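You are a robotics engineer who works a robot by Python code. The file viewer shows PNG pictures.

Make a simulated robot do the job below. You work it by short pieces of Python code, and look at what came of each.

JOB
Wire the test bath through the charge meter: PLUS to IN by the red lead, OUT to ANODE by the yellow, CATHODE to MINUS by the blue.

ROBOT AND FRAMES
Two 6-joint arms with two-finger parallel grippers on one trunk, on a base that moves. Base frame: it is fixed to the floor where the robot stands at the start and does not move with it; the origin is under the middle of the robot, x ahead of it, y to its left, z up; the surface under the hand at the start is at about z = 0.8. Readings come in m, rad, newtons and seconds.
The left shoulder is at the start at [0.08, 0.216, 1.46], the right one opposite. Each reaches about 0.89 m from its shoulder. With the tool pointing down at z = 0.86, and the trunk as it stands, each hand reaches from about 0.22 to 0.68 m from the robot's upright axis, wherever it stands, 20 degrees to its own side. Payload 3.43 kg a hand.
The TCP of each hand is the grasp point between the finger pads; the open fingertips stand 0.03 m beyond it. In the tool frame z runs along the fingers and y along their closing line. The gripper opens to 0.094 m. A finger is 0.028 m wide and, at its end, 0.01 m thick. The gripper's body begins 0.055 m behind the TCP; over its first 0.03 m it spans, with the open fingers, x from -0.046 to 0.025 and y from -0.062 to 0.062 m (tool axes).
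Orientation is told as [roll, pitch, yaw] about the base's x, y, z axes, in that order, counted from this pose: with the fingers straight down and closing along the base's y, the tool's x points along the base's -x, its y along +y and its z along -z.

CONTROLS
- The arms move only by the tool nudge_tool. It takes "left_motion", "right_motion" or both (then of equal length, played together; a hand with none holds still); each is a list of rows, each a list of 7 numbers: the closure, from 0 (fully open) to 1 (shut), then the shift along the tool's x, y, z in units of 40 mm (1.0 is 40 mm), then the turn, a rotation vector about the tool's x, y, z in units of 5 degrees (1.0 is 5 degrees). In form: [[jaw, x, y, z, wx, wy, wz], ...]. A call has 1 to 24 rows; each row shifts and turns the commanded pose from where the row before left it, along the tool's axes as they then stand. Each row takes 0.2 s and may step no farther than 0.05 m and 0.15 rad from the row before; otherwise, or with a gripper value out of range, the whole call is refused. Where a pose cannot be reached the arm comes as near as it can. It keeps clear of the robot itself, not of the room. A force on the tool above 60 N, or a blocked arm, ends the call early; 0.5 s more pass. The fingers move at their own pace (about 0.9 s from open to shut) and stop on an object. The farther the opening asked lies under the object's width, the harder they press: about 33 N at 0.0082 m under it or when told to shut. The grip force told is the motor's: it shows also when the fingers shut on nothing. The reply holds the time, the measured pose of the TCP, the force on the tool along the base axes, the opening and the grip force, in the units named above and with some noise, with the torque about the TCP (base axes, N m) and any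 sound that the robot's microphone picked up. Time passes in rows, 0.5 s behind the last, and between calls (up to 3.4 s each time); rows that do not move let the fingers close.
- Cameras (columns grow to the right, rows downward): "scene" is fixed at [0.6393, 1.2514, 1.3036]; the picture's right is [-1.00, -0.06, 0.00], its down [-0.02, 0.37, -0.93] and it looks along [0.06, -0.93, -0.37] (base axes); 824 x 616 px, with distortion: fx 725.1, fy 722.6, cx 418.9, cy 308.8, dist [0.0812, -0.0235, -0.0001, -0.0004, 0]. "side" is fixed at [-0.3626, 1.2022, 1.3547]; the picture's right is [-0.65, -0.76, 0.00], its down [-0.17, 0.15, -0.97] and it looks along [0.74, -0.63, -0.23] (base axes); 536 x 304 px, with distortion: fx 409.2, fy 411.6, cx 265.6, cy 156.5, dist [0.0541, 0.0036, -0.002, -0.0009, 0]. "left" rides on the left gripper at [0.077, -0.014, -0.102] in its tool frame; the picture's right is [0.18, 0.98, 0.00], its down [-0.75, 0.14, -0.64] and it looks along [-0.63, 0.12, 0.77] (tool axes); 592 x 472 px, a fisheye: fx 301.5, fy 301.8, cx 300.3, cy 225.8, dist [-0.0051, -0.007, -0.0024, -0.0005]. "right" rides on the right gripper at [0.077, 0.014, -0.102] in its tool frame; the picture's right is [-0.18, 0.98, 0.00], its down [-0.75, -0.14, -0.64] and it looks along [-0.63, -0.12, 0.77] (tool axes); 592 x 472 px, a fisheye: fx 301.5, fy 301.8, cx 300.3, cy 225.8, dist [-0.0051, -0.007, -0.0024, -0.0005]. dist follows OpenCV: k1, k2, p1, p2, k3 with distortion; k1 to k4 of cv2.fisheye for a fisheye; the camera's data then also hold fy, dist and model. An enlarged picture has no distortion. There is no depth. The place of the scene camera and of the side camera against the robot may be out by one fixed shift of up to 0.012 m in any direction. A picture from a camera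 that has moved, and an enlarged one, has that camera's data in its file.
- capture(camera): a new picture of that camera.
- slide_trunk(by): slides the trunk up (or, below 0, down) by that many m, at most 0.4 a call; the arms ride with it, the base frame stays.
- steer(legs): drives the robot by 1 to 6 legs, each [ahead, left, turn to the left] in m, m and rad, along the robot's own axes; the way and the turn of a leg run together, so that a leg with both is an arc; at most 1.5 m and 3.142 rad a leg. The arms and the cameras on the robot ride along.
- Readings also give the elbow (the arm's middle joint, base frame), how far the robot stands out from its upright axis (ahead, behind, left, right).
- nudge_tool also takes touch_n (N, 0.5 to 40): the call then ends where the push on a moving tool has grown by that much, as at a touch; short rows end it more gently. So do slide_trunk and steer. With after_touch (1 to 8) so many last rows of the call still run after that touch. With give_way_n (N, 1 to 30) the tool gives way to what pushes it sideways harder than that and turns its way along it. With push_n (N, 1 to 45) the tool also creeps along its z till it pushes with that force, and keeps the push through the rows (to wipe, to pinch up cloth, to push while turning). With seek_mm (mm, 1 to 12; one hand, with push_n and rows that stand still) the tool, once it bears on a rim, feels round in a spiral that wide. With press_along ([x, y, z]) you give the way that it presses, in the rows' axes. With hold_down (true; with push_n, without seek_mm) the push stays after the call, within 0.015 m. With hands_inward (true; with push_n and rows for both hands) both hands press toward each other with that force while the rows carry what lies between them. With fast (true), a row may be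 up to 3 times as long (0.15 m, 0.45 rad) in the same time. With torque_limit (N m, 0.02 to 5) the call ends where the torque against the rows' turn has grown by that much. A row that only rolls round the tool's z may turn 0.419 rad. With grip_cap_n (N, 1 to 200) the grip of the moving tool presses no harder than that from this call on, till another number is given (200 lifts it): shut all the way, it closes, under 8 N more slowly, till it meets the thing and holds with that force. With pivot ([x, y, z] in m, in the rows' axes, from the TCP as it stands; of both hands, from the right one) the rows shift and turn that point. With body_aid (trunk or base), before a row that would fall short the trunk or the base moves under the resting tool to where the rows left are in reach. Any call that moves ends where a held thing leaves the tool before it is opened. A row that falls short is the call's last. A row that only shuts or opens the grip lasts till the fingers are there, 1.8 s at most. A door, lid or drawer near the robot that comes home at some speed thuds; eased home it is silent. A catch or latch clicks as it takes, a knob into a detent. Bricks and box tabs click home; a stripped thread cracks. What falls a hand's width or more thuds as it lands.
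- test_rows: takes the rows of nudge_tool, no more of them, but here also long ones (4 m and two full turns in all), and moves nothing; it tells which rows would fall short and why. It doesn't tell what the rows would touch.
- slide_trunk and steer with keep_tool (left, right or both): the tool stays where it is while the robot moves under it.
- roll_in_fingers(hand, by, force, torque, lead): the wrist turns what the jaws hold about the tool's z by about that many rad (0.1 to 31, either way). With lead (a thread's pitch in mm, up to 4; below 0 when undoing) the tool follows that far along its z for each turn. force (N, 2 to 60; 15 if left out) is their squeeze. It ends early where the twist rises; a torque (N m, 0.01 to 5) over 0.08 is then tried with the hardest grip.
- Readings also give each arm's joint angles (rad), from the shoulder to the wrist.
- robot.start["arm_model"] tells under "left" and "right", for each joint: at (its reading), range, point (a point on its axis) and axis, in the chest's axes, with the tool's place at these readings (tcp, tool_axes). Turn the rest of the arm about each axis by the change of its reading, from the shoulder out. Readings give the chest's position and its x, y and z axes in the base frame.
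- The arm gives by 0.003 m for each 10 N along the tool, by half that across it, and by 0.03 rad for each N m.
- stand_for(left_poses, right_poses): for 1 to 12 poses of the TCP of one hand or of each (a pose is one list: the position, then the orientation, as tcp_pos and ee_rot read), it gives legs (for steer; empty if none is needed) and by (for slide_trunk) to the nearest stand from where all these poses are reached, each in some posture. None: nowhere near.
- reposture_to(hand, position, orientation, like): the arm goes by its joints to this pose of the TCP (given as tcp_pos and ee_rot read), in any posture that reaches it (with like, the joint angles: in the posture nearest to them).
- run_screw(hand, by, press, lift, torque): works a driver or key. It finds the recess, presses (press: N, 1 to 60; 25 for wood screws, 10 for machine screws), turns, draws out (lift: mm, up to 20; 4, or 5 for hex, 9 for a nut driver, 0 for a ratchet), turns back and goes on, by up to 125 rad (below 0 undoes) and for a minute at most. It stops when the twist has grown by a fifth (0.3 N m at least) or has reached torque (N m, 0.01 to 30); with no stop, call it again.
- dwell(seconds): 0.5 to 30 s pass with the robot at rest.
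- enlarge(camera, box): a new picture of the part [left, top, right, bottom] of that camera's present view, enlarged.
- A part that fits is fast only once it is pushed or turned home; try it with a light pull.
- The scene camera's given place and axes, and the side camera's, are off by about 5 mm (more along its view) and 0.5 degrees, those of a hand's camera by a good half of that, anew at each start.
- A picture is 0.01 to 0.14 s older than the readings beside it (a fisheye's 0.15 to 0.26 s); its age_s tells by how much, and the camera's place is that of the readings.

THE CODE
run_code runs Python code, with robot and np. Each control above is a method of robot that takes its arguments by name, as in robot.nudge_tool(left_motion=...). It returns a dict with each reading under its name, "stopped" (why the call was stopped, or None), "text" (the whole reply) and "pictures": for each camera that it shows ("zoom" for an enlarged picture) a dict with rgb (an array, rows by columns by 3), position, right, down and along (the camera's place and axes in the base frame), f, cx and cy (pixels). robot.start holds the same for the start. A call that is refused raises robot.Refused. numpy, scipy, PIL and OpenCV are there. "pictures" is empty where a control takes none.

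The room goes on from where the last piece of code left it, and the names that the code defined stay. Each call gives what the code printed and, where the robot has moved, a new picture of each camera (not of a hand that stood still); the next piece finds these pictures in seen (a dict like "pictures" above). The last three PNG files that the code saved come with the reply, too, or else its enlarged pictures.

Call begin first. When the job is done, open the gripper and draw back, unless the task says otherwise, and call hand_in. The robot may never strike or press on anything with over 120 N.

Request:
begin()

```text
The code runs in /workdir/runs/start0.
time_s: 0.0
left_tcp_pos: [0.2699, 0.2809, 1.0012]
left_ee_rot: [-0.001, -0.001, 0.003]
left_force: [-0.3, 0.7, -0.2]
left_moment: [0.01, 0.0, -0.02]
left_width: 0.0938
left_grasp_force: 0.1
left_joint angles: [0.339, -0.396, 0.0, 2.381, 0.002, -1.984, -0.337]
left_elbow: [-0.0214, 0.1824, 1.1143]
right_tcp_pos: [0.5559, -0.412, 0.9994]
right_ee_rot: [0.001, 0.0, 0.0]
right_force: [-0.6, 0.5, 0.1]
right_moment: [-0.02, -0.01, 0.03]
right_width: 0.094
right_grasp_force: 0.1
right_joint angles: [0.389, 0.473, 0.0, 1.372, 0.0, -1.847, -0.389]
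right_elbow: [0.262, -0.2927, 1.1535]
trunk travel left (down, up): [-0.791, 0.049]
robot x, y, heading: [0.0024, -0.0009, -0.001]
stands out: [0.605, 0.332, 0.344, 0.473]
chest position: [-0.0014, 0.0001, 1.4603]
chest axes: [[1.0, 0.0, -0.0002], [0.0, 1.0, 0.0], [0.0002, 0.0, 1.0]]
at 0 s; pictures: scene, right, left, side
```

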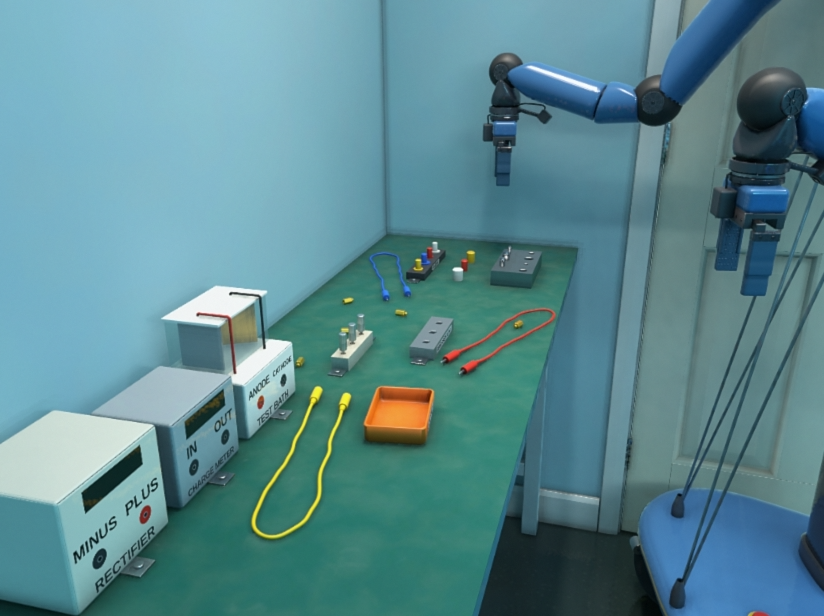

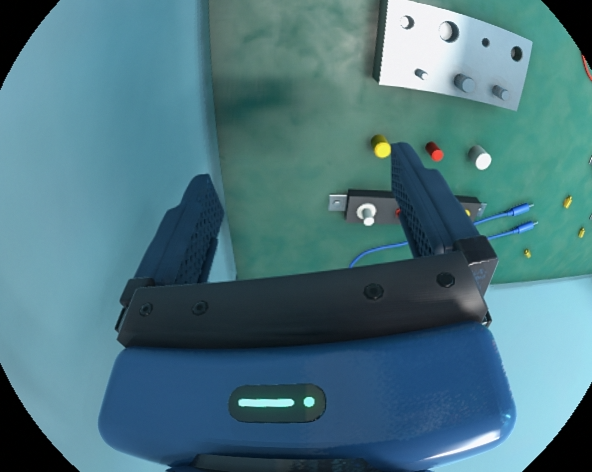

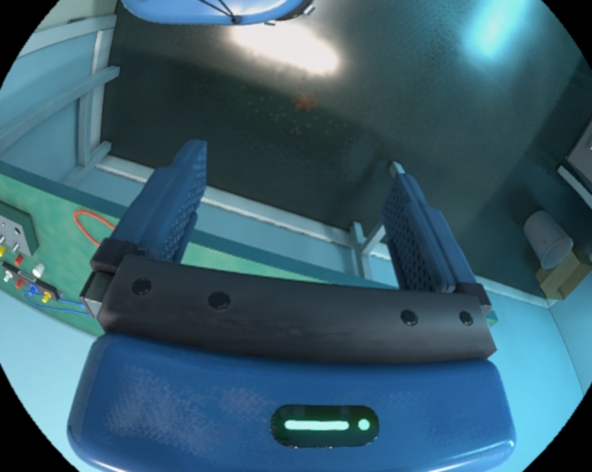

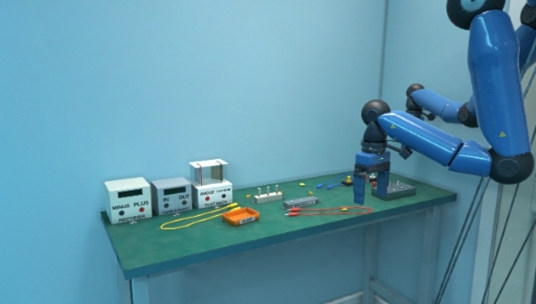

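```python
print(robot.start.keys())
print(robot.start['arm_model'])
for k,v in robot.start['pictures'].items():
    print(k,{a:(b if a!='rgb' else b.shape) for a,b in v.items()})
r=robot.enlarge(camera='scene',box=[0,270,330,616])
r=robot.enlarge(camera='scene',box=[230,290,580,560])
r=robot.enlarge(camera='side',box=[90,140,290,270])
```

```text
dict_keys(['stopped', 'text', 'time_s', 'left_tcp_pos', 'left_ee_rot', 'left_force', 'left_moment', 'left_width', 'left_grasp_force', 'left_joint angles', 'left_elbow', 'right_tcp_pos', 'right_ee_rot', 'right_force', 'right_moment', 'right_width', 'right_grasp_force', 'right_joint angles', 'right_elbow', 'trunk travel left (down, up)', 'robot x, y, heading', 'stands out', 'chest position', 'chest axes', 'pictures', 'arm_model'])
{'left': {'at': [0.33807, -0.39567, 0.0, 2.3808, 0.0014, -1.98357, -0.33615], 'range': [[-1.8675, 1.8675], [-1.15192, 2.16421], [0.0, 0.0], [0.03491, 2.56563], [-2.86234, 2.86234], [-2.00713, 2.00713], [-3.00197, 3.00197]], 'point': [[0.0797, 0.2157, 0.1021], [0.0798, 0.2157, 0.0002], [0.0402, 0.2018, -0.1001], [-0.0197, 0.1807, -0.3485], [0.0821, 0.2165, -0.3415], [0.2685, 0.282, -0.2545], [0.2687, 0.282, -0.3245]], 'axis': [[-0.0002, 0.0, 1.0], [0.3316, -0.9434, 0.0001], [0.0, 0.0, 0.0], [0.3316, -0.9434, 0.0001], [-0.8635, -0.3036, -0.4028], [0.3311, -0.9436, 0.0014], [-0.0021, 0.0007, 1.0]], 'slides': [False, False, False, False, False, False, False], 'tcp': [0.269, 0.2819, -0.4595], 'tool_axes': [[-1.0, -0.0012, -0.0021], [-0.0012, 1.0, -0.0007], [0.0021, -0.0007, -1.0]]}, 'right': {'at': [0.38886, 0.47351, 0.0, 1.37253, 0.0, -1.84603, -0.38903], 'range': [[-1.8675, 1.8675], [-1.15192, 2.16421], [0.0, 0.0], [0.03491, 2.56563], [-2.86234, 2.86234], [-2.00713, 2.00713], [-3.00197, 3.00197]], 'point':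 [[0.0797, -0.2156, 0.1021], [0.0798, -0.2156, 0.0002], [0.1257, -0.2344, -0.0965], [0.2632, -0.2907, -0.3054], [0.363, -0.3316, -0.3134], [0.5553, -0.4104, -0.2547], [0.5553, -0.4104, -0.3247]], 'axis': [[0.0002, 0.0, -1.0], [-0.3792, -0.9253, 0.0], [0.0, 0.0, 0.0], [-0.3792, -0.9253, 0.0], [0.8904, -0.3649, 0.272], [-0.3792, -0.9253, 0.0], [0.0002, -0.0001, -1.0]], 'slides': [False, False, False, False, False, False, False], 'tcp': [0.5553, -0.4105, -0.4597], 'tool_axes': [[-1.0, 0.0, -0.0002], [0.0, 1.0, -0.0001], [0.0002, -0.0001, -1.0]]}}
scene {'position': array([0.6393, 1.2514, 1.3036]), 'right': array([-0.9981, -0.0613,  0.    ]), 'down': array([-0.0224,  0.3653, -0.9306]), 'along': array([ 0.057 , -0.9289, -0.366 ]), 'f': 725.1, 'cx': 418.9, 'cy': 308.8, 'fy': 722.6, 'dist': array([ 0.0812, -0.0235, -0.0001, -0.0004,  0.    ]), 'model': 'radial', 'age_s': 0.125, 'rgb': (616, 824, 3)}
right {'position': array([ 0.4776, -0.3967,  1.1012]), 'right': array([1.831e-01, 9.831e-01, 7.000e-04]), 'down': array([ 0.7537, -0.1408,  0.642 ]), 'along': array([ 0.6313, -0.117 , -0.7668]), 'f': 301.5, 'cx': 300.3, 'cy': 225.8, 'fy': 301.8, 'dist': array([-0.0051, -0.007 , -0.0024, -0.0005]), 'model': 'fisheye', 'age_s': 0.178, 'rgb': (472, 592, 3)}
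left {'position': array([0.1915, 0.2649, 1.1011]), 'right': array([-1.854e-01,  9.827e-01, -9.000e-04]), 'down': array([0.7523, 0.1426, 0.6432]), 'along': array([ 0.6322,  0.1186, -0.7657]), 'f': 301.5, 'cx': 300.3, 'cy': 225.8, 'fy': 301.8, 'dist': array([-0.0051, -0.007 , -0.0024, -0.0005]), 'model': 'fisheye', 'age_s': 0.172, 'rgb': (472, 592, 3)}
side {'position': array([-0.3626,  1.2022,  1.3547]), 'right': array([-0.6517, -0.7585,  0.    ]), 'down': array([-0.1721,  0.1479, -0.9739]), 'along': array([ 0.7387, -0.6347, -0.2269]), 'f': 409.2, 'cx': 265.6, 'cy': 156.5, 'fy': 411.6, 'dist': array([ 0.0541,  0.0036, -0.002 , -0.0009,  0.    ]), 'model': 'radial', 'age_s': 0.116, 'rgb': (304, 536, 3)}
at 0 s; pictures: 002_zoom.png, 003_zoom.png, 004_zoom.png
```

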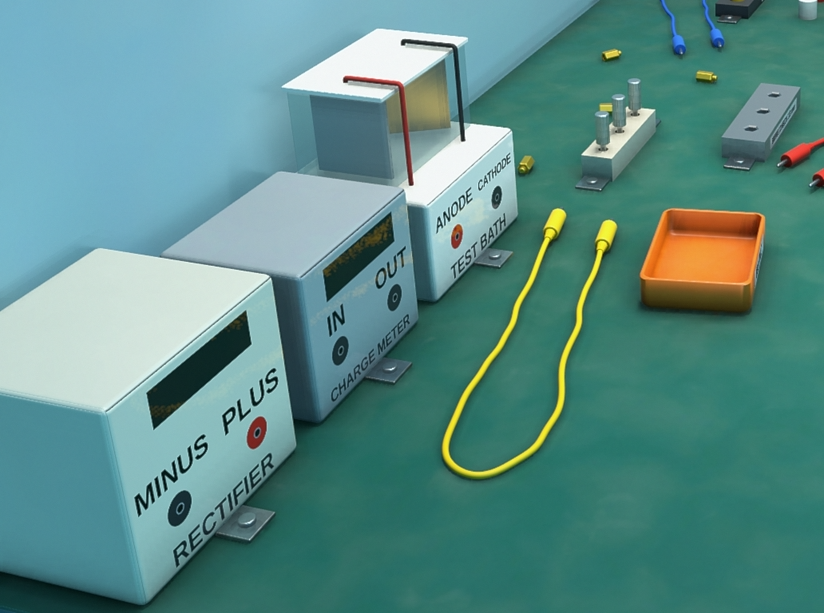

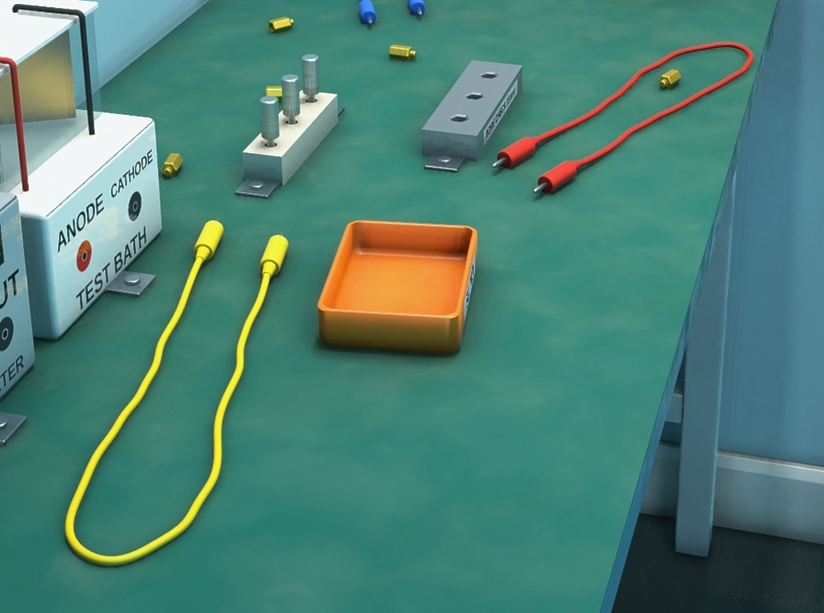

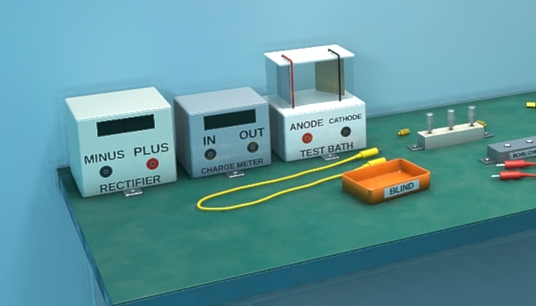

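```python
import cv2, numpy as np
from PIL import Image
from scipy.spatial.transform import Rotation as Rot
np.set_printoptions(precision=4,suppress=True,linewidth=150)
def Kof(c): return np.array([[c['f'],0,c['cx']],[0,c.get('fy',c['f']),c['cy']],[0,0,1.]])
def Rc(c): return np.array([c['right'],c['down'],c['along']],float).T
def ray(c,uv):
    p=np.array(uv,float).reshape(1,1,2)
    m=c.get('model')
    if m=='fisheye': n=cv2.fisheye.undistortPoints(p,Kof(c),np.array(c['dist'],float).reshape(4,1))[0,0]
    elif m=='radial': n=cv2.undistortPoints(p,Kof(c),np.array(c['dist'],float))[0,0]
    else: n=np.array([(uv[0]-c['cx'])/c['f'],(uv[1]-c['cy'])/c.get('fy',c['f'])])
    d=Rc(c)@np.array([n[0],n[1],1.]); return np.array(c['position'],float),d/np.linalg.norm(d)
def proj(c,P):
    q=Rc(c).T@(np.array(P,float)-c['position'])
    m=c.get('model')
    if m=='fisheye':
        r=np.hypot(q[0],q[1]); th=np.arctan2(r,q[2]); k=c['dist']
        td=th*(1+k[0]*th**2+k[1]*th**4+k[2]*th**6+k[3]*th**8)
        return np.array([c['cx']+c['f']*td*q[0]/max(r,1e-9),c['cy']+c['fy']*td*q[1]/max(r,1e-9)])
    if m=='radial':
        return cv2.projectPoints(q.reshape(1,1,3),np.zeros(3),np.zeros(3),Kof(c),np.array(c['dist'],float))[0][0,0]
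    return np.array([c['cx']+c['f']*q[0]/q[2],c['cy']+c.get('fy',c['f'])*q[1]/q[2]])
def onz(c,uv,z):
    o,d=ray(c,uv); return o+d*(z-o[2])/d[2]
def onplane(c,uv,p0,n):
    o,d=ray(c,uv); n=np.array(n,float); return o+d*((np.array(p0)-o)@n)/(d@n)
def tri(obs):
    A=np.zeros((3,3));b=np.zeros(3);rs=[ray(c,uv) for c,uv in obs]
    for o,d in rs:
        M=np.eye(3)-np.outer(d,d);A+=M;b+=M@o
    P=np.linalg.solve(A,b)
    return P,np.array([np.linalg.norm(np.cross(P-o,d)) for o,d in rs])
S0=robot.start['pictures']
z1=robot.enlarge(camera='scene',box=[0,270,330,616])['pictures']['zoom']
z3=robot.enlarge(camera='side',box=[90,140,290,270])['pictures']['zoom']
print({a:b for a,b in z1.items() if a!='rgb'})
for n,a,b in [('MINUS',(179,508),(106,172)),('PLUS',(257,432),(153,163)),('IN',(340,350),(210,154)),('OUT',(394,297),(252,146)),('ANODE',(457,236),(307,138)),('CATH',(496,197),(345,131)),('tab1',(247,520),(133,191))]:
    print(n,tri([(z1,a),(z3,b)]))
sc=S0['scene']
for n,uv in [('y1',(317,395)),('y2',(345,401)),('yloop',(270,537)),('r1',(452,355)),('r2',(469,367)),('rloop',(553,313)),('b1',(386,295)),('b2',(407,291)),('bloop',(383,253)),('corner',(578,247)),('backcorner',(387,235)),('edge',(478,612)),('tray',(366,442)),('tray',(426,445)),('trayfar',(434,398))]:
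    print(n,onz(sc,uv,0.8))
```

```text
{'position': array([0.6393, 1.2514, 1.3036]), 'right': array([-0.9981, -0.0613,  0.    ]), 'down': array([-0.0224,  0.3653, -0.9306]), 'along': array([ 0.057 , -0.9289, -0.366 ]), 'f': 1297.6, 'cx': 738.3, 'cy': 69.4, 'age_s': 0.125}
MINUS (array([0.9695, 0.7117, 0.8404]), array([0.0063, 0.0063]))
PLUS (array([0.954 , 0.6468, 0.8419]), array([0.0072, 0.0072]))
IN (array([0.935 , 0.5632, 0.8419]), array([0.0066, 0.0066]))
OUT (array([0.92  , 0.4995, 0.8433]), array([0.0074, 0.0074]))
ANODE (array([0.9003, 0.4111, 0.842 ]), array([0.007, 0.007]))
CATH (array([0.8861, 0.3473, 0.8429]), array([0.0075, 0.0075]))
tab1 (array([0.9494, 0.6822, 0.809 ]), array([0.0068, 0.0068]))
y1 [0.8445 0.3251 0.8   ]
y2 [0.8011 0.3407 0.8   ]
yloop [0.8331 0.6361 0.8   ]
r1 [0.6512 0.1763 0.8   ]
r2 [0.6236 0.2191 0.8   ]
rloop [ 0.4667 -0.0206  0.8   ]
b1 [ 0.7878 -0.098   0.8   ]
b2 [ 0.7478 -0.1239  0.8   ]
bloop [ 0.8244 -0.3818  0.8   ]
corner [ 0.3597 -0.4581  0.8   ]
backcorner [ 0.8309 -0.5386  0.8   ]
edge [0.6174 0.7268 0.8   ]
tray [0.757  0.4474 0.8   ]
tray [0.6794 0.45   0.8   ]
trayfar [0.6744 0.3242 0.8   ]
at 0 s; pictures: 005_zoom.png, 006_zoom.png
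```

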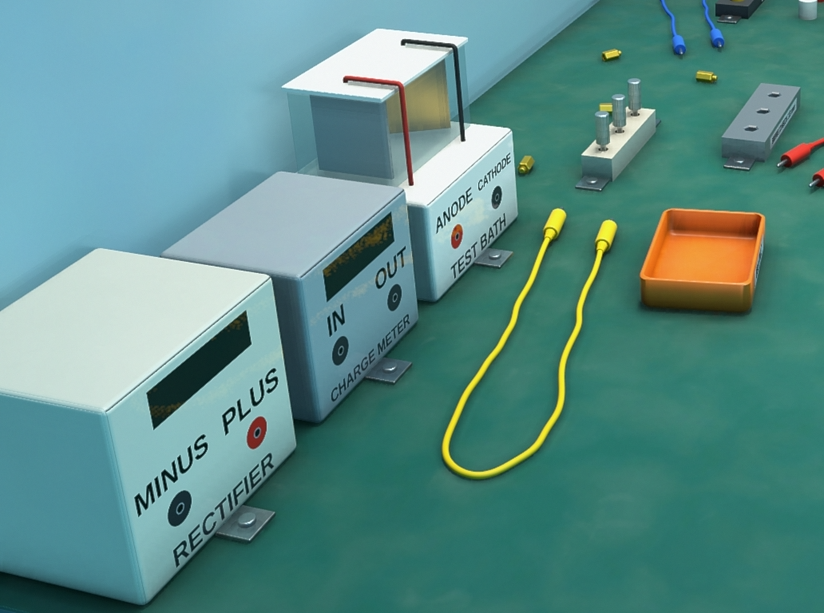

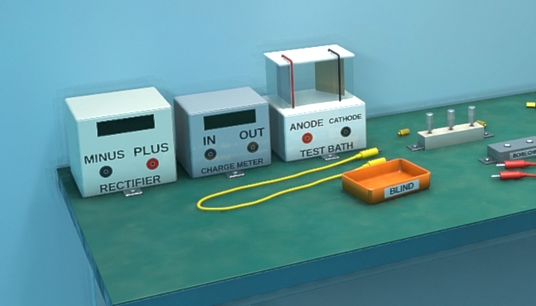

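```python
TH=np.radians(-12.6)
U=np.array([np.cos(TH),np.sin(TH),0]);V=np.array([-np.sin(TH),np.cos(TH),0]);Z=np.array([0,0,1.])
def B(u,v,z): return U*u+V*v+Z*z
def uvz(P): return np.array([P@U,P@V,P[2]])
R0=np.diag([-1.,1,-1])
def Rof(e): return Rot.from_euler('xyz',e).as_matrix()@R0
def eof(R): return Rot.from_matrix(R@R0.T).as_euler('xyz')
def Rt(yaw_deg,tilt_deg,roll_deg=0): # yaw against the bench normal
    return Rof([np.radians(roll_deg),-np.radians(tilt_deg),TH+np.radians(yaw_deg)])
last=robot.start
JAW={'left':0.,'right':0.}
def upd(r):
    global last
    if 'left_tcp_pos' in r: last=r
    return r
def pose(h): return np.array(last[h+'_tcp_pos']),Rof(last[h+'_ee_rot'])
def mkrows(p0,Ra,p1,Rb,jaw,n):
    rv=Rot.from_matrix(Ra.T@Rb).as_rotvec()/n
    rows=[];R=Ra.copy();dp=(p1-p0)/n
    for i in range(n):
        rows.append([float(jaw)]+list(map(float,R.T@dp/0.04))+list(map(float,rv/np.radians(5))))
        R=R@Rot.from_rotvec(rv).as_matrix()
    return rows
def nsteps(p0,Ra,p1,Rb,step,astep):
    return int(max(1,np.ceil(np.linalg.norm(p1-p0)/step),np.ceil(Rot.from_matrix(Ra.T@Rb).magnitude()/astep)))
def st(h=None):
    for k in ([h] if h else ['left','right']):
        p,R=pose(k);e=np.degrees(eof(R));e[2]-=np.degrees(TH)
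        print(k,'uvz',uvz(p),'rpy',e.round(1),'F',last[k+'_force'],'w',last[k+'_width'],'g',last[k+'_grasp_force'],'q',last[k+'_joint angles'],'elb',uvz(np.array(last[k+'_elbow'])).round(2))
    b=last['robot x, y, heading']
    if not h: print('base uv',uvz(np.array([b[0],b[1],0]))[:2],'hd',round(np.degrees(b[2]-TH),1),'chest z',last['chest position'][2],'out',last['stands out'],'t',last['time_s'])
    if last.get('stopped'): print('STOPPED',last['stopped'])
def go(tg,step=0.03,astep=0.1,**kw):
    # tg: {hand:(p,R)}
    T={}
    for h,(p,R) in tg.items():
        p0,Ra=pose(h);T[h]=(p0,Ra,p0 if p is None else np.array(p,float),Ra if R is None else R)
    n=max(nsteps(*t,step,astep) for t in T.values())
    rows={h:mkrows(*t,JAW[h],n) for h,t in T.items()}
    for i in range(0,n,24):
        r=upd(robot.nudge_tool(**{h+'_motion':rows[h][i:i+24] for h in rows},**kw))
        if r['stopped']: print('STOP:',r['stopped']);break
    return r
def test(h,p,R):
    p0,Ra=pose(h);n=min(24,nsteps(p0,Ra,p,R,0.03,0.1))
    return robot.test_rows(**{h+'_motion':mkrows(p0,Ra,p,R,JAW[h],n)})['text']
def jaw(h,j,n=1,**kw):
    JAW[h]=j
    return upd(robot.nudge_tool(**{h+'_motion':[[j,0,0,0,0,0,0]]*n},**kw))
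def cap(c): return robot.capture(camera=c)['pictures'][c]
def zoom(c,box): return robot.enlarge(camera=c,box=[int(round(b)) for b in box])['pictures']['zoom']
for n,uv,z in [('basefront',(636,545),0.2),('strut1',(678,510),0.25),('strut2',(678,600),0.25),('leg',(529,533),0),('wallfoot',(600,532),0),('corner',(578,247),.8),('edge',(478,612),.8)]:
    P=onz(sc,uv,z);print(n,P,uvz(P))
sd=S0['side']
for n,uv in [('lf',(125,272)),('lb',(101,213)),('rf',(457,194))]:
    P=onz(sd,uv,0.8);print(n,P,uvz(P))
st()
zoom('side',[100,150,536,304]);
```

```text
basefront [ 0.2334 -0.123   0.2   ] [ 0.2546 -0.0691  0.2   ]
strut1 [ 0.1295 -0.1904  0.25  ] [ 0.1679 -0.1576  0.25  ]
strut2 [0.2063 0.0936 0.25  ] [0.1809 0.1363 0.25  ]
leg [ 0.4391 -0.3993  0.    ] [ 0.5157 -0.2938  0.    ]
wallfoot [ 0.2457 -0.4179  0.    ] [ 0.3309 -0.3542  0.    ]
corner [ 0.3597 -0.4581  0.8   ] [ 0.451  -0.3686  0.8   ]
edge [0.6174 0.7268 0.8   ] [0.444 0.844 0.8  ]
lf [0.654  0.8282 0.8   ] [0.4576 0.9509 0.8   ]
lb [1.1409 0.7201 0.8   ] [0.9563 0.9517 0.8   ]
rf [ 0.3794 -0.5096  0.8   ] [ 0.4814 -0.4146  0.8   ]
left uvz [0.2021 0.333  1.0012] rpy [-0.1 -0.1 12.8] F [-0.3, 0.7, -0.2] w 0.0938 g 0.1 q [0.339, -0.396, 0.0, 2.381, 0.002, -1.984, -0.337] elb [-0.06  0.17  1.11]
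right uvz [ 0.6324 -0.2808  0.9994] rpy [ 0.1  0.  12.6] F [-0.6, 0.5, 0.1] w 0.094 g 0.1 q [0.389, 0.473, 0.0, 1.372, 0.0, -1.847, -0.389] elb [ 0.32 -0.23  1.15]
base uv [ 0.0025 -0.0004] hd 12.5 chest z 1.4603 out [0.605, 0.332, 0.344, 0.473] t 0.0
at 0 s; pictures: 007_zoom.png
```

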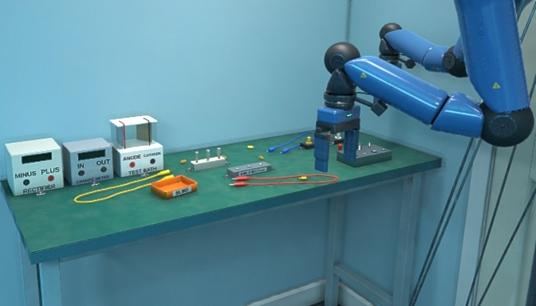

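```python
for uv in [(545,262),(560,295),(520,250)]:
    print(uvz(onz(S0['left'],uv,0)))
d=V*0.30
upd(robot.steer(legs=[[float(d[0]),float(d[1]),0],[0,0,float(TH)]]))
st()
```

```text
[0.5897 2.4361 0.    ]
[0.7947 3.2048 0.    ]
[0.6059 2.0435 0.    ]
left uvz [0.269  0.5792 1.0004] rpy [-0.2 -0.1  0.2] F [0.4, 0.3, 0.8] w 0.0938 g 0.0 q [0.337, -0.394, 0.0, 2.381, 0.002, -1.983, -0.335] elb [-0.02  0.48  1.11]
right uvz [ 0.5572 -0.1105  0.9995] rpy [ 0.1  0.  -0. ] F [0.3, 1.0, -0.5] w 0.094 g 0.0 q [0.389, 0.473, 0.0, 1.372, 0.0, -1.847, -0.389] elb [0.27 0.01 1.15]
base uv [0.0016 0.2979] hd 0.2 chest z 1.4599 out [0.605, 0.359, 0.361, 0.472] t 3.1
at 3 s; pictures: scene, right, left, side
```

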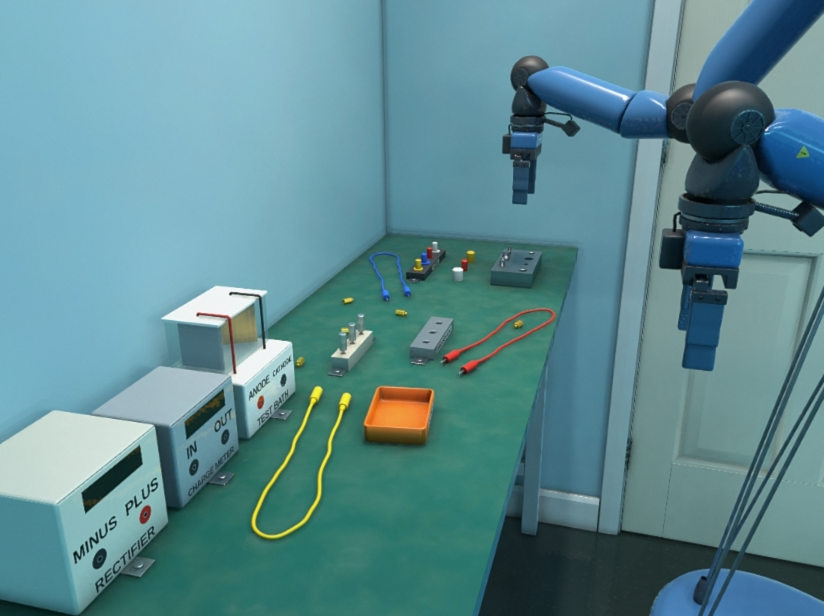

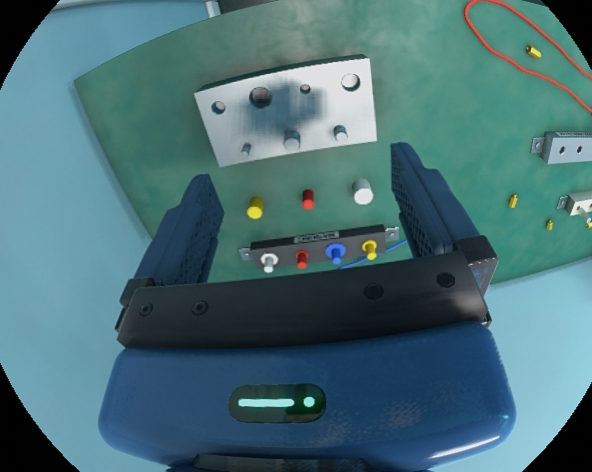

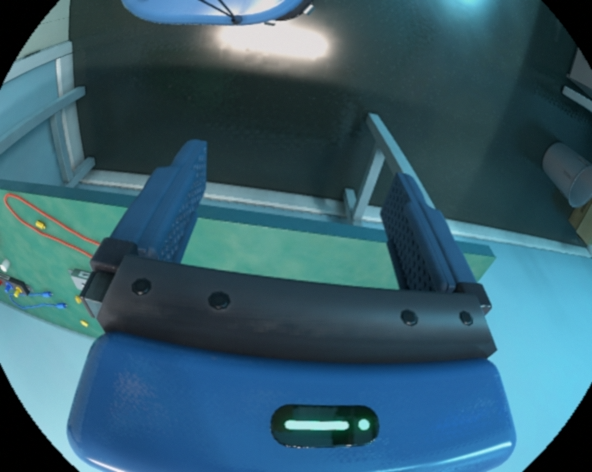

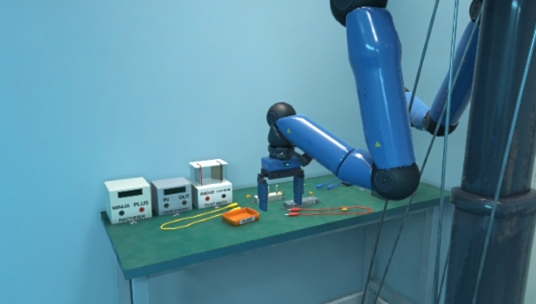

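```python
tl=(B(0.60,0.70,0.98),Rt(0,30));tr=(B(0.60,0.22,0.98),Rt(0,0))
print(test('left',*tl));print(test('right',*tr))
go({'left':tl,'right':tr});st()
```

```text
every row is in reach
every row is in reach
left uvz [0.5993 0.6989 0.9821] rpy [  0.2 -30.1  -0.1] F [-0.8, 0.4, 0.0] w 0.0938 g 0.1 q [0.417, 0.291, 0.0, 1.506, 0.211, -1.318, -0.424] elb [0.21 0.57 1.12]
right uvz [0.5997 0.2191 0.9799] rpy [ 0.1  0.  -0. ] F [0.1, 0.0, -0.1] w 0.094 g 0.0 q [-0.257, 0.539, 0.0, 1.203, 0.0, -1.742, 0.257] elb [0.3  0.14 1.17]
base uv [0.0017 0.2978] hd 0.2 chest z 1.4594 out [0.646, 0.359, 0.463, 0.366] t 6.1
at 6 s; pictures: scene, right, left, side
```

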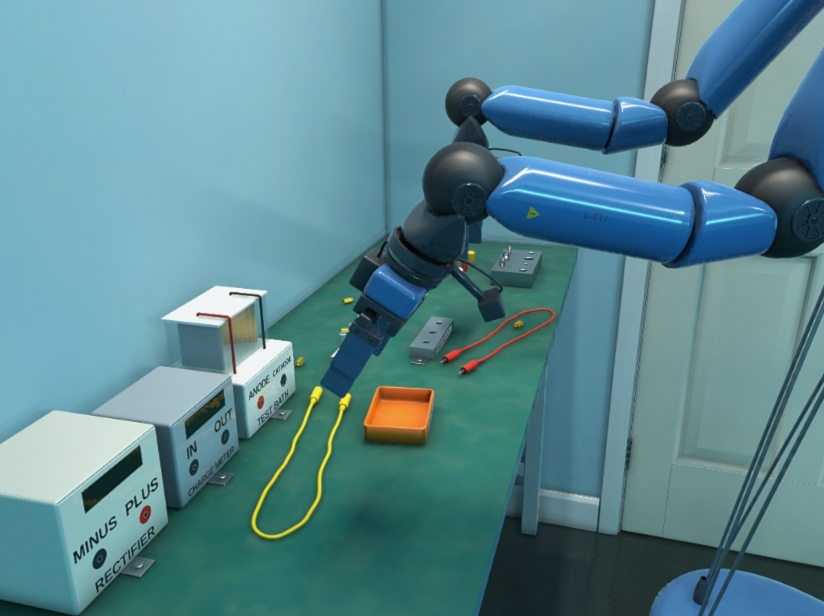

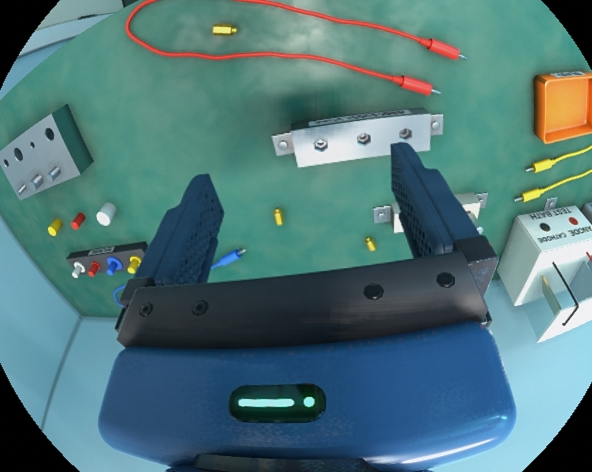

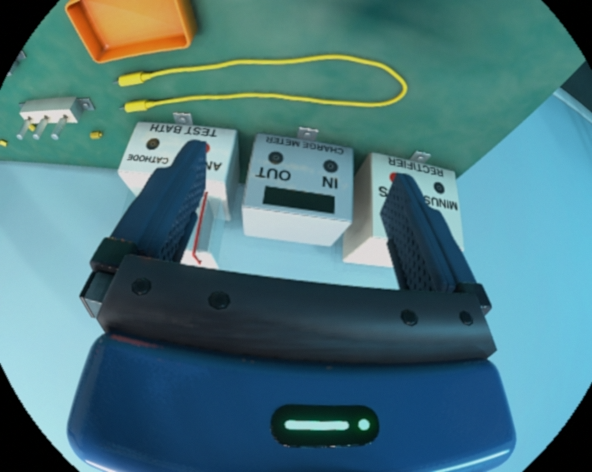

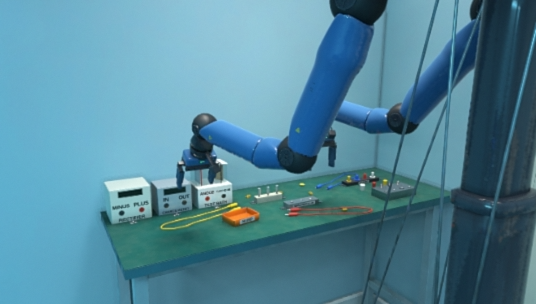

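```python
V1=dict(seen)
zr1=zoom('right',[370,15,490,115])
zl1=zoom('left',[240,115,360,205])
zs1=zoom('scene',[425,330,505,390])
for z in (zr1,zl1): print({a:b for a,b in z.items() if a!='rgb'})
```

```text
{'position': array([0.5616, 0.1144, 1.0805]), 'right': array([ 0.392 ,  0.9199, -0.0005]), 'down': array([ 0.7058, -0.3004,  0.6416]), 'along': array([ 0.5901, -0.2519, -0.767 ]), 'f': 854.9, 'cx': -211.4, 'cy': 909.6, 'age_s': 0.171}
{'position': array([0.619 , 0.5622, 1.0305]), 'right': array([ 0.0583,  0.9942, -0.0912]), 'down': array([0.3537, 0.0649, 0.9331]), 'along': array([ 0.9335, -0.0866, -0.3479]), 'f': 1399.2, 'cx': 297.4, 'cy': 617.2, 'age_s': 0.165}
at 6 s; pictures: 014_zoom.png, 015_zoom.png, 016_zoom.png
```

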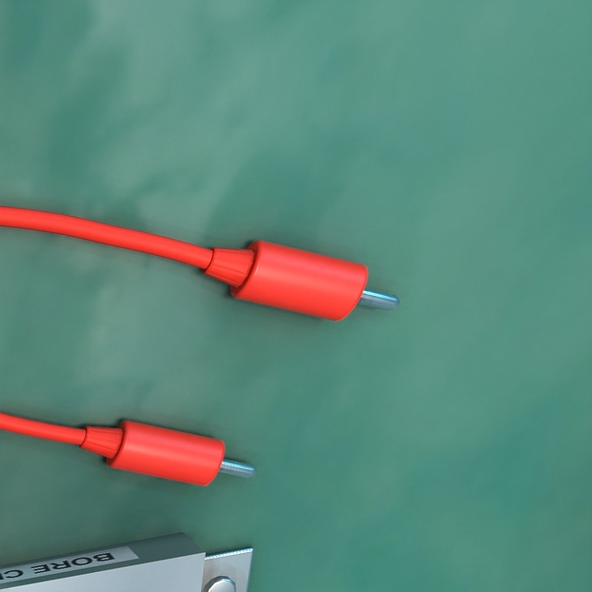

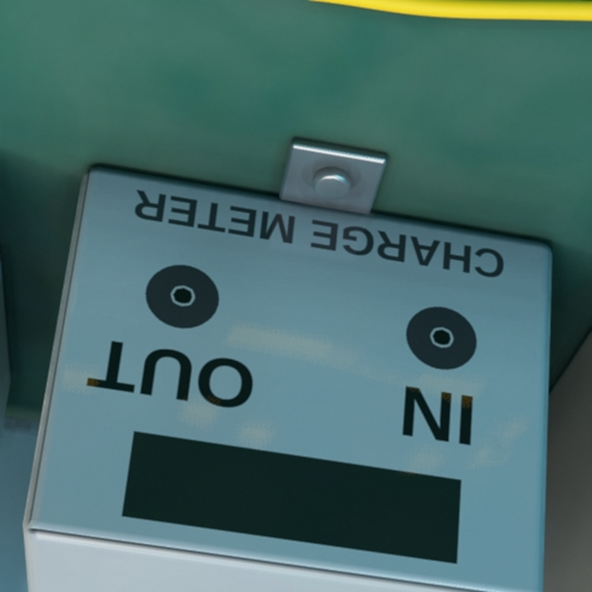

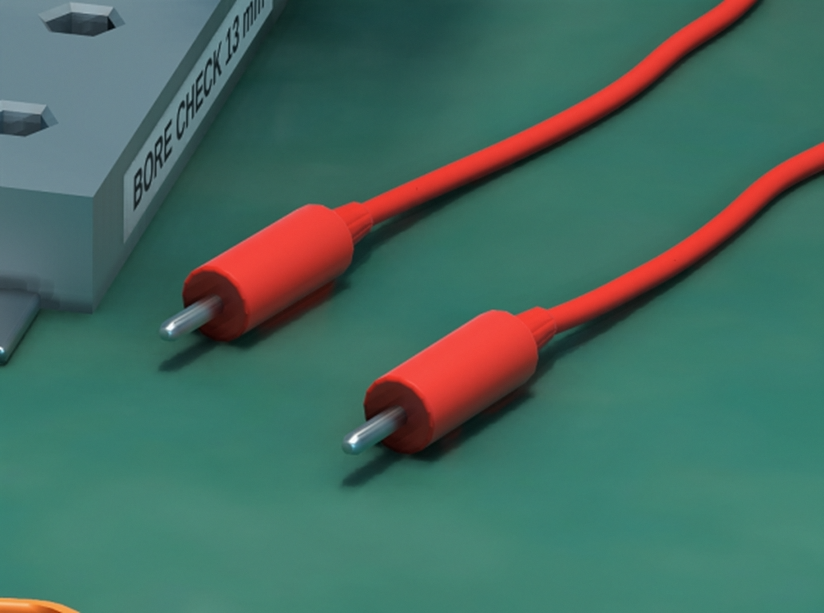

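```python
def base_uvh():
    b=last['robot x, y, heading'];q=uvz(np.array([b[0],b[1],0]));return q[0],q[1],b[2]-TH
def drive(u,v,hd=0,**kw):
    b=last['robot x, y, heading'];d=B(u,v,0)[:2]-np.array(b[:2]);c,s=np.cos(b[2]),np.sin(b[2])
    legs=[[float(c*d[0]+s*d[1]),float(-s*d[0]+c*d[1]),0.]]
    dh=np.radians(hd)+TH-b[2]
    if abs(dh)>0.02: legs.append([0,0,float(dh)])
    r=upd(robot.steer(legs=legs,**kw))
    if r['stopped']: print('STOP',r['stopped'])
    return r
print(uvz(onplane(zl1,(182,295),B(.791,0,0),U)),uvz(onplane(zl1,(441,337),B(.791,0,0),U)))
print([ (uvz(p),e) for p,e in [tri([(zr1,(399,302)),(zs1,(347,447))]),tri([(zr1,(255,472)),(zs1,(164,332))])]])
go({'left':(B(0.52,0.56,0.98),Rt(0,30)),'right':(B(0.52,0.15,0.98),Rt(0,30))})
drive(0.10,0.68);st()
```

```text
[0.791  0.6857 0.8322] [0.791  0.7538 0.8317]
[(array([0.5712, 0.3874, 0.8055]), array([0.0024, 0.0024])), (array([0.6072, 0.3567, 0.8057]), array([0.0021, 0.0021]))]
left uvz [0.6241 0.9414 0.9792] rpy [ -0.1 -30.   -0.6] F [0.1, 0.1, 0.0] w 0.0938 g 0.1 q [0.14, -0.024, 0.0, 1.901, 0.072, -1.358, -0.138] elb [0.21 0.9  1.1 ]
right uvz [0.6168 0.5295 0.9785] rpy [ -0.4 -29.8  -0.2] F [0.3, 0.8, -0.4] w 0.094 g 0.0 q [-0.197, -0.023, 0.0, 1.902, -0.103, -1.367, 0.19] elb [0.21 0.47 1.1 ]
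base uv [0.1011 0.6768] hd -0.3 chest z 1.4597 out [0.549, 0.373, 0.326, 0.365] t 11.4
at 11 s; pictures: scene, right, left, side
```

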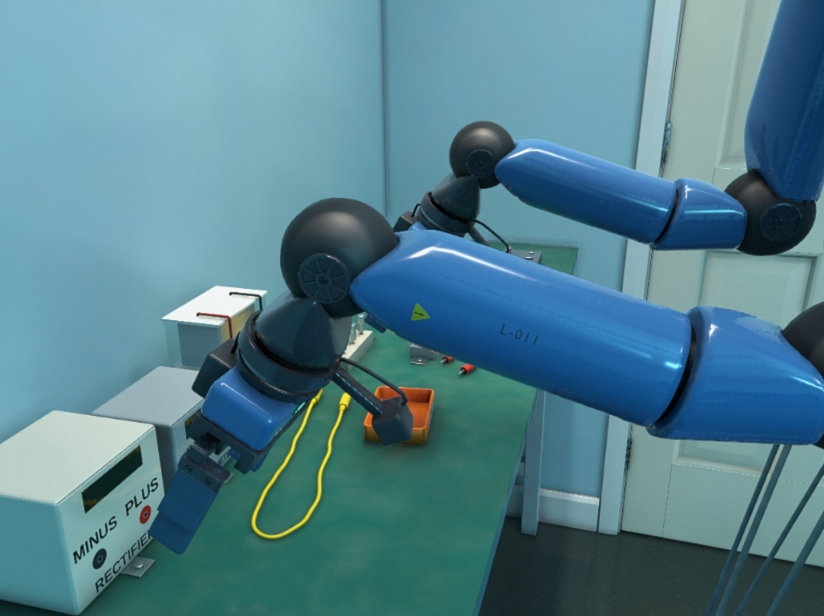

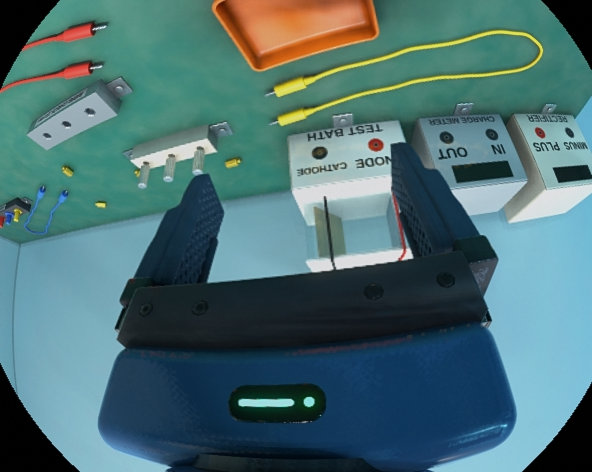

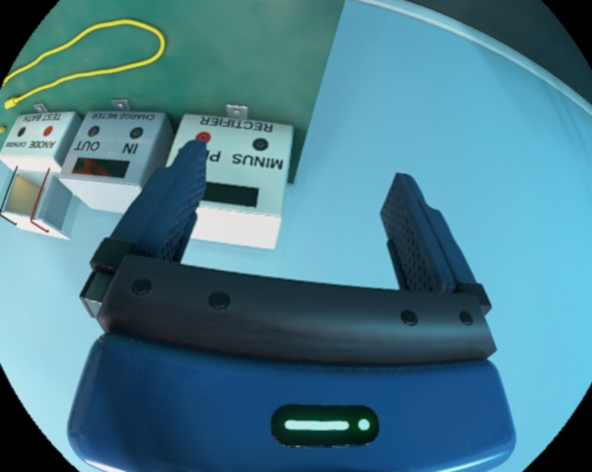

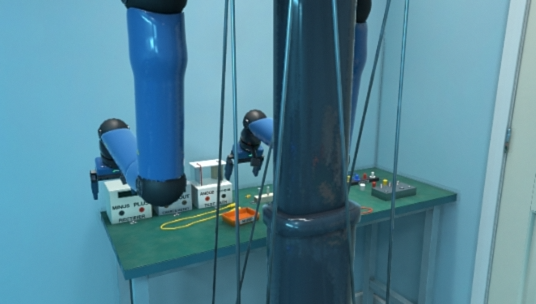

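```python
from scipy.optimize import least_squares
from scipy.ndimage import map_coordinates, gaussian_filter
SK={'MINUS':B(.791,.906,.833),'PLUS':B(.791,.840,.833),'IN':B(.791,.753,.833),'OUT':B(.791,.686,.833),'ANODE':B(.791,.598,.833),'CATH':B(.791,.532,.833)}
def projN(c,P):
    q=(np.asarray(P,float)-c['position'])@Rc(c)
    if c.get('model')=='fisheye':
        r=np.hypot(q[...,0],q[...,1]); th=np.arctan2(r,q[...,2]); k=c['dist']
        td=th*(1+k[0]*th**2+k[1]*th**4+k[2]*th**6+k[3]*th**8)/np.maximum(r,1e-9)
        return np.stack([c['cx']+c['f']*td*q[...,0],c['cy']+c['fy']*td*q[...,1]],-1)
    x=q[...,0]/q[...,2];y=q[...,1]/q[...,2]
    if c.get('model')=='radial':
        k1,k2,p1,p2,k3=c['dist'];r2=x*x+y*y;g=1+k1*r2+k2*r2**2+k3*r2**3
        x,y=x*g+2*p1*x*y+p2*(r2+2*x*x),y*g+p1*(r2+2*y*y)+2*p2*x*y
    return np.stack([c['cx']+c['f']*x,c['cy']+c.get('fy',c['f'])*y],-1)
def rect(c,P0,ax,ay,hw,hh,s):
    xs=(np.arange(int(round(2*hw*s)))-(int(round(2*hw*s))-1)/2)/s;ys=(np.arange(int(round(2*hh*s)))-(int(round(2*hh*s))-1)/2)/s
    P=P0+xs[None,:,None]*ax+ys[:,None,None]*ay
    uv=projN(c,P).astype(np.float32)
    return cv2.remap(np.ascontiguousarray(c['rgb']),uv[...,0],uv[...,1],cv2.INTER_LINEAR)
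def zoomat(cam,c,P,half=45):
    uv=proj(c,P);H,W=c['rgb'].shape[:2]
    if not(8<uv[0]<W-8 and 8<uv[1]<H-8): return None
    x=np.clip(uv[0],half,W-half);y=np.clip(uv[1],half,H-half)
    return zoom(cam,[x-half,y-half,x+half,y+half])
def findsock(z,P0,rad=0.0093):
    s=5000;im=rect(z,P0,-V,-Z,0.025,0.025,s)
    g=gaussian_filter(im[...,1].astype(np.float32),1.0)
    n=int(0.0115*s);yy,xx=np.mgrid[-n:n+1,-n:n+1];rr=np.hypot(xx,yy)/s
    T=np.where(rr<0.0036,0,np.where(rr<rad,-1.,np.where(rr<0.0115,1.,0))).astype(np.float32)
    mask=((rr>0.0036)&(rr<0.0115)).astype(np.float32)
    m=cv2.matchTemplate(g,T,cv2.TM_CCOEFF_NORMED,mask=mask);m=np.nan_to_num(m,posinf=0,neginf=0)
    _,sc_,_,loc=cv2.minMaxLoc(m);c=np.array(loc,float)+n
    for it in range(2):
        ang=np.linspace(0,2*np.pi,72,endpoint=False);rs=np.arange(0.007*s,0.0115*s,0.25)
        pr=map_coordinates(g,[c[1]+np.sin(ang)[:,None]*rs,c[0]+np.cos(ang)[:,None]*rs],order=1)
        e=rs[np.argmax(np.gradient(pr,axis=1),1)];pts=c+np.stack([np.cos(ang),np.sin(ang)],1)*e[:,None]
        f=least_squares(lambda p:np.linalg.norm(pts-p[:2],axis=1)-p[2]-p[3]*np.cos(2*ang)-p[4]*np.sin(2*ang),[*c,rad*s,0,0],loss='soft_l1',f_scale=0.5);c=f.x[:2]
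    good=np.mean(np.abs(f.fun)<1.2)
    h=(im.shape[0]-1)/2;P=P0-V*(c[0]-h)/s-Z*(c[1]-h)/s
    im=im.copy();cv2.circle(im,(int(round(c[0])),int(round(c[1]))),int(f.x[2]),(0,255,0),1);cv2.circle(im,(int(round(c[0])),int(round(c[1]))),1,(0,255,0),1)
    return P,sc_,good,f.x[2]/s,im
OBS=[];PATCH=[]
def looksock(h,names=None):
    c=cap(h)
    for n in names or SK:
        z=zoomat(h,c,SK[n])
        if z is None: continue
        P,s_,good,r_,im=findsock(z,SK[n])
        ok=s_>0.75 and good>0.8
        print(h,n,uvz(P),round(s_,2),round(good,2),round(r_*1000,1),ok)
        PATCH.append(im)
        if ok: OBS.append(dict(h=h,n=n,pos=np.array(z['position']),R=Rc(z),d=Rc(z).T@(P-z['position'])/np.linalg.norm(P-z['position']),tcp=pose(h),view=last['time_s']))
def sheet(ims,name,cols=6):
    H,W=ims[0].shape[:2];rows=-(-len(ims)//cols);S=np.zeros((rows*H,min(cols,len(ims))*W,3),np.uint8)
    for i,m in enumerate(ims):S[i//cols*H:(i//cols+1)*H,i%cols*W:(i%cols+1)*W]=m
    Image.fromarray(S).save(name)
looksock('left');looksock('right');sheet(PATCH,'p.png')
```

```text
left MINUS [0.791  0.9069 0.8292] 0.98 1.0 9.3 True
left PLUS [0.791  0.8392 0.8299] 0.8 0.71 9.2 False
left IN [0.791  0.7511 0.8311] 0.97 1.0 9.3 True
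left OUT [0.791  0.6839 0.8319] 0.95 1.0 9.2 True
left ANODE [0.791  0.5938 0.833 ] 0.94 1.0 9.1 True
left CATH [0.791  0.5272 0.8337] 0.92 0.86 8.9 True
right MINUS [0.791  0.911  0.8334] 0.96 1.0 9.1 True
right PLUS [0.791  0.8442 0.8334] 0.96 1.0 9.1 True
right IN [0.791  0.7575 0.8335] 0.97 1.0 9.1 True
right OUT [0.791  0.691  0.8334] 0.95 1.0 9.1 True
right ANODE [0.791  0.6019 0.8334] 0.95 1.0 9.1 True
right CATH [0.791  0.536  0.8335] 0.95 1.0 9.0 True
at 11 s; pictures: p.png
```

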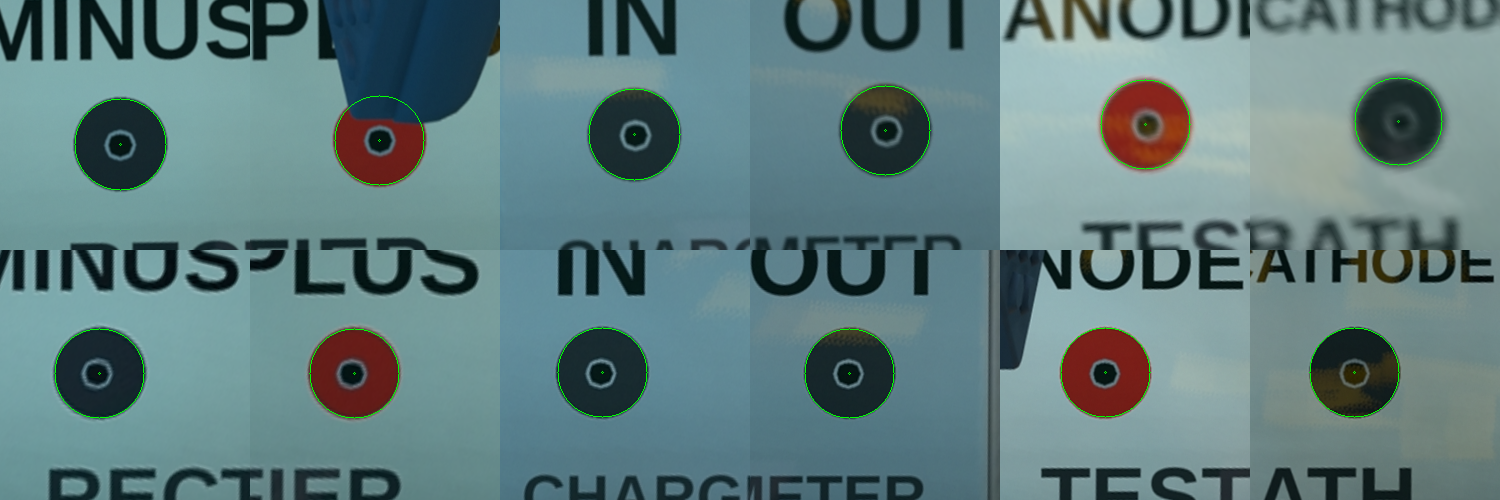

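```python
import io,contextlib
def quiet(f,*a,**k):
    with contextlib.redirect_stdout(io.StringIO()): return f(*a,**k)
PATCH=[]
seq=[((0.70,0.88,0.90,0,30,0),(0.68,0.56,0.92,0,30,0)),
     ((0.68,0.86,0.95,-35,35,0),(0.66,0.52,0.96,35,35,0)),
     ((0.68,0.80,0.95,25,15,0),(0.66,0.45,0.96,20,10,0)),
     ((0.66,0.78,0.95,0,45,25),(0.66,0.45,0.97,20,45,-25)),
     ((0.70,0.72,0.90,0,30,0),(0.62,0.40,1.0,20,30,0)),
     ((0.66,0.92,0.96,-20,30,-25),(0.66,0.58,0.96,0,40,-20)),
     ((0.62,1.02,0.98,-20,30,0),(0.70,0.72,0.90,0,30,0)),
     ((0.70,1.04,0.95,-40,20,0),(0.67,0.68,0.95,-25,20,20)),]
for a,b in seq:
    tl=(B(*a[:3]),Rt(*a[3:]));tr=(B(*b[:3]),Rt(*b[3:]))
    t1,t2=test('left',*tl),test('right',*tr)
    if 'every row' not in t1 or 'every row' not in t2: print(a,b,t1,t2);continue
    r=go({'left':tl,'right':tr})
    if r['stopped']: break
    upd(robot.dwell(seconds=0.5))
    n0=len(OBS);quiet(looksock,'left');quiet(looksock,'right');print(len(OBS)-n0,np.linalg.norm(pose('left')[0]-tl[0]),np.linalg.norm(pose('right')[0]-tr[0]))
st();sheet(PATCH[-12:],'p.png')
```

```text
10 0.0007068160139036278 0.0024200867610393805
9 0.0007154479385056206 0.0018497870298730176
9 0.001510847162389658 0.0020848686083614165
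9 0.0022576290622313188 0.0006782113845228542
7 0.0014832301332728772 0.0016276732254367492
8 0.0010864776581657458 0.002623386234350054
7 0.0008567276507639525 0.0030521790258989396
6 0.0016509593665388247 0.0016240068829018852
left uvz [0.7004 1.0408 0.9514] rpy [  0.1 -20.  -39.8] F [-0.8, 0.2, 0.0] w 0.0938 g 0.1 q [0.393, 0.419, 0.0, 1.271, 0.307, -1.52, -1.072] elb [0.35 0.97 1.14]
right uvz [0.6715 0.6798 0.9494] rpy [ 20.1 -20.1 -24.9] F [-0.4, -0.7, 0.2] w 0.094 g 0.0 q [-0.428, 0.241, 0.0, 1.492, -0.021, -1.244, 0.798] elb [0.29 0.52 1.12]
base uv [0.1011 0.6765] hd -0.3 chest z 1.4608 out [0.652, 0.373, 0.464, 0.365] t 31.4
at 31 s; pictures: scene, right, left, side, p.png
```

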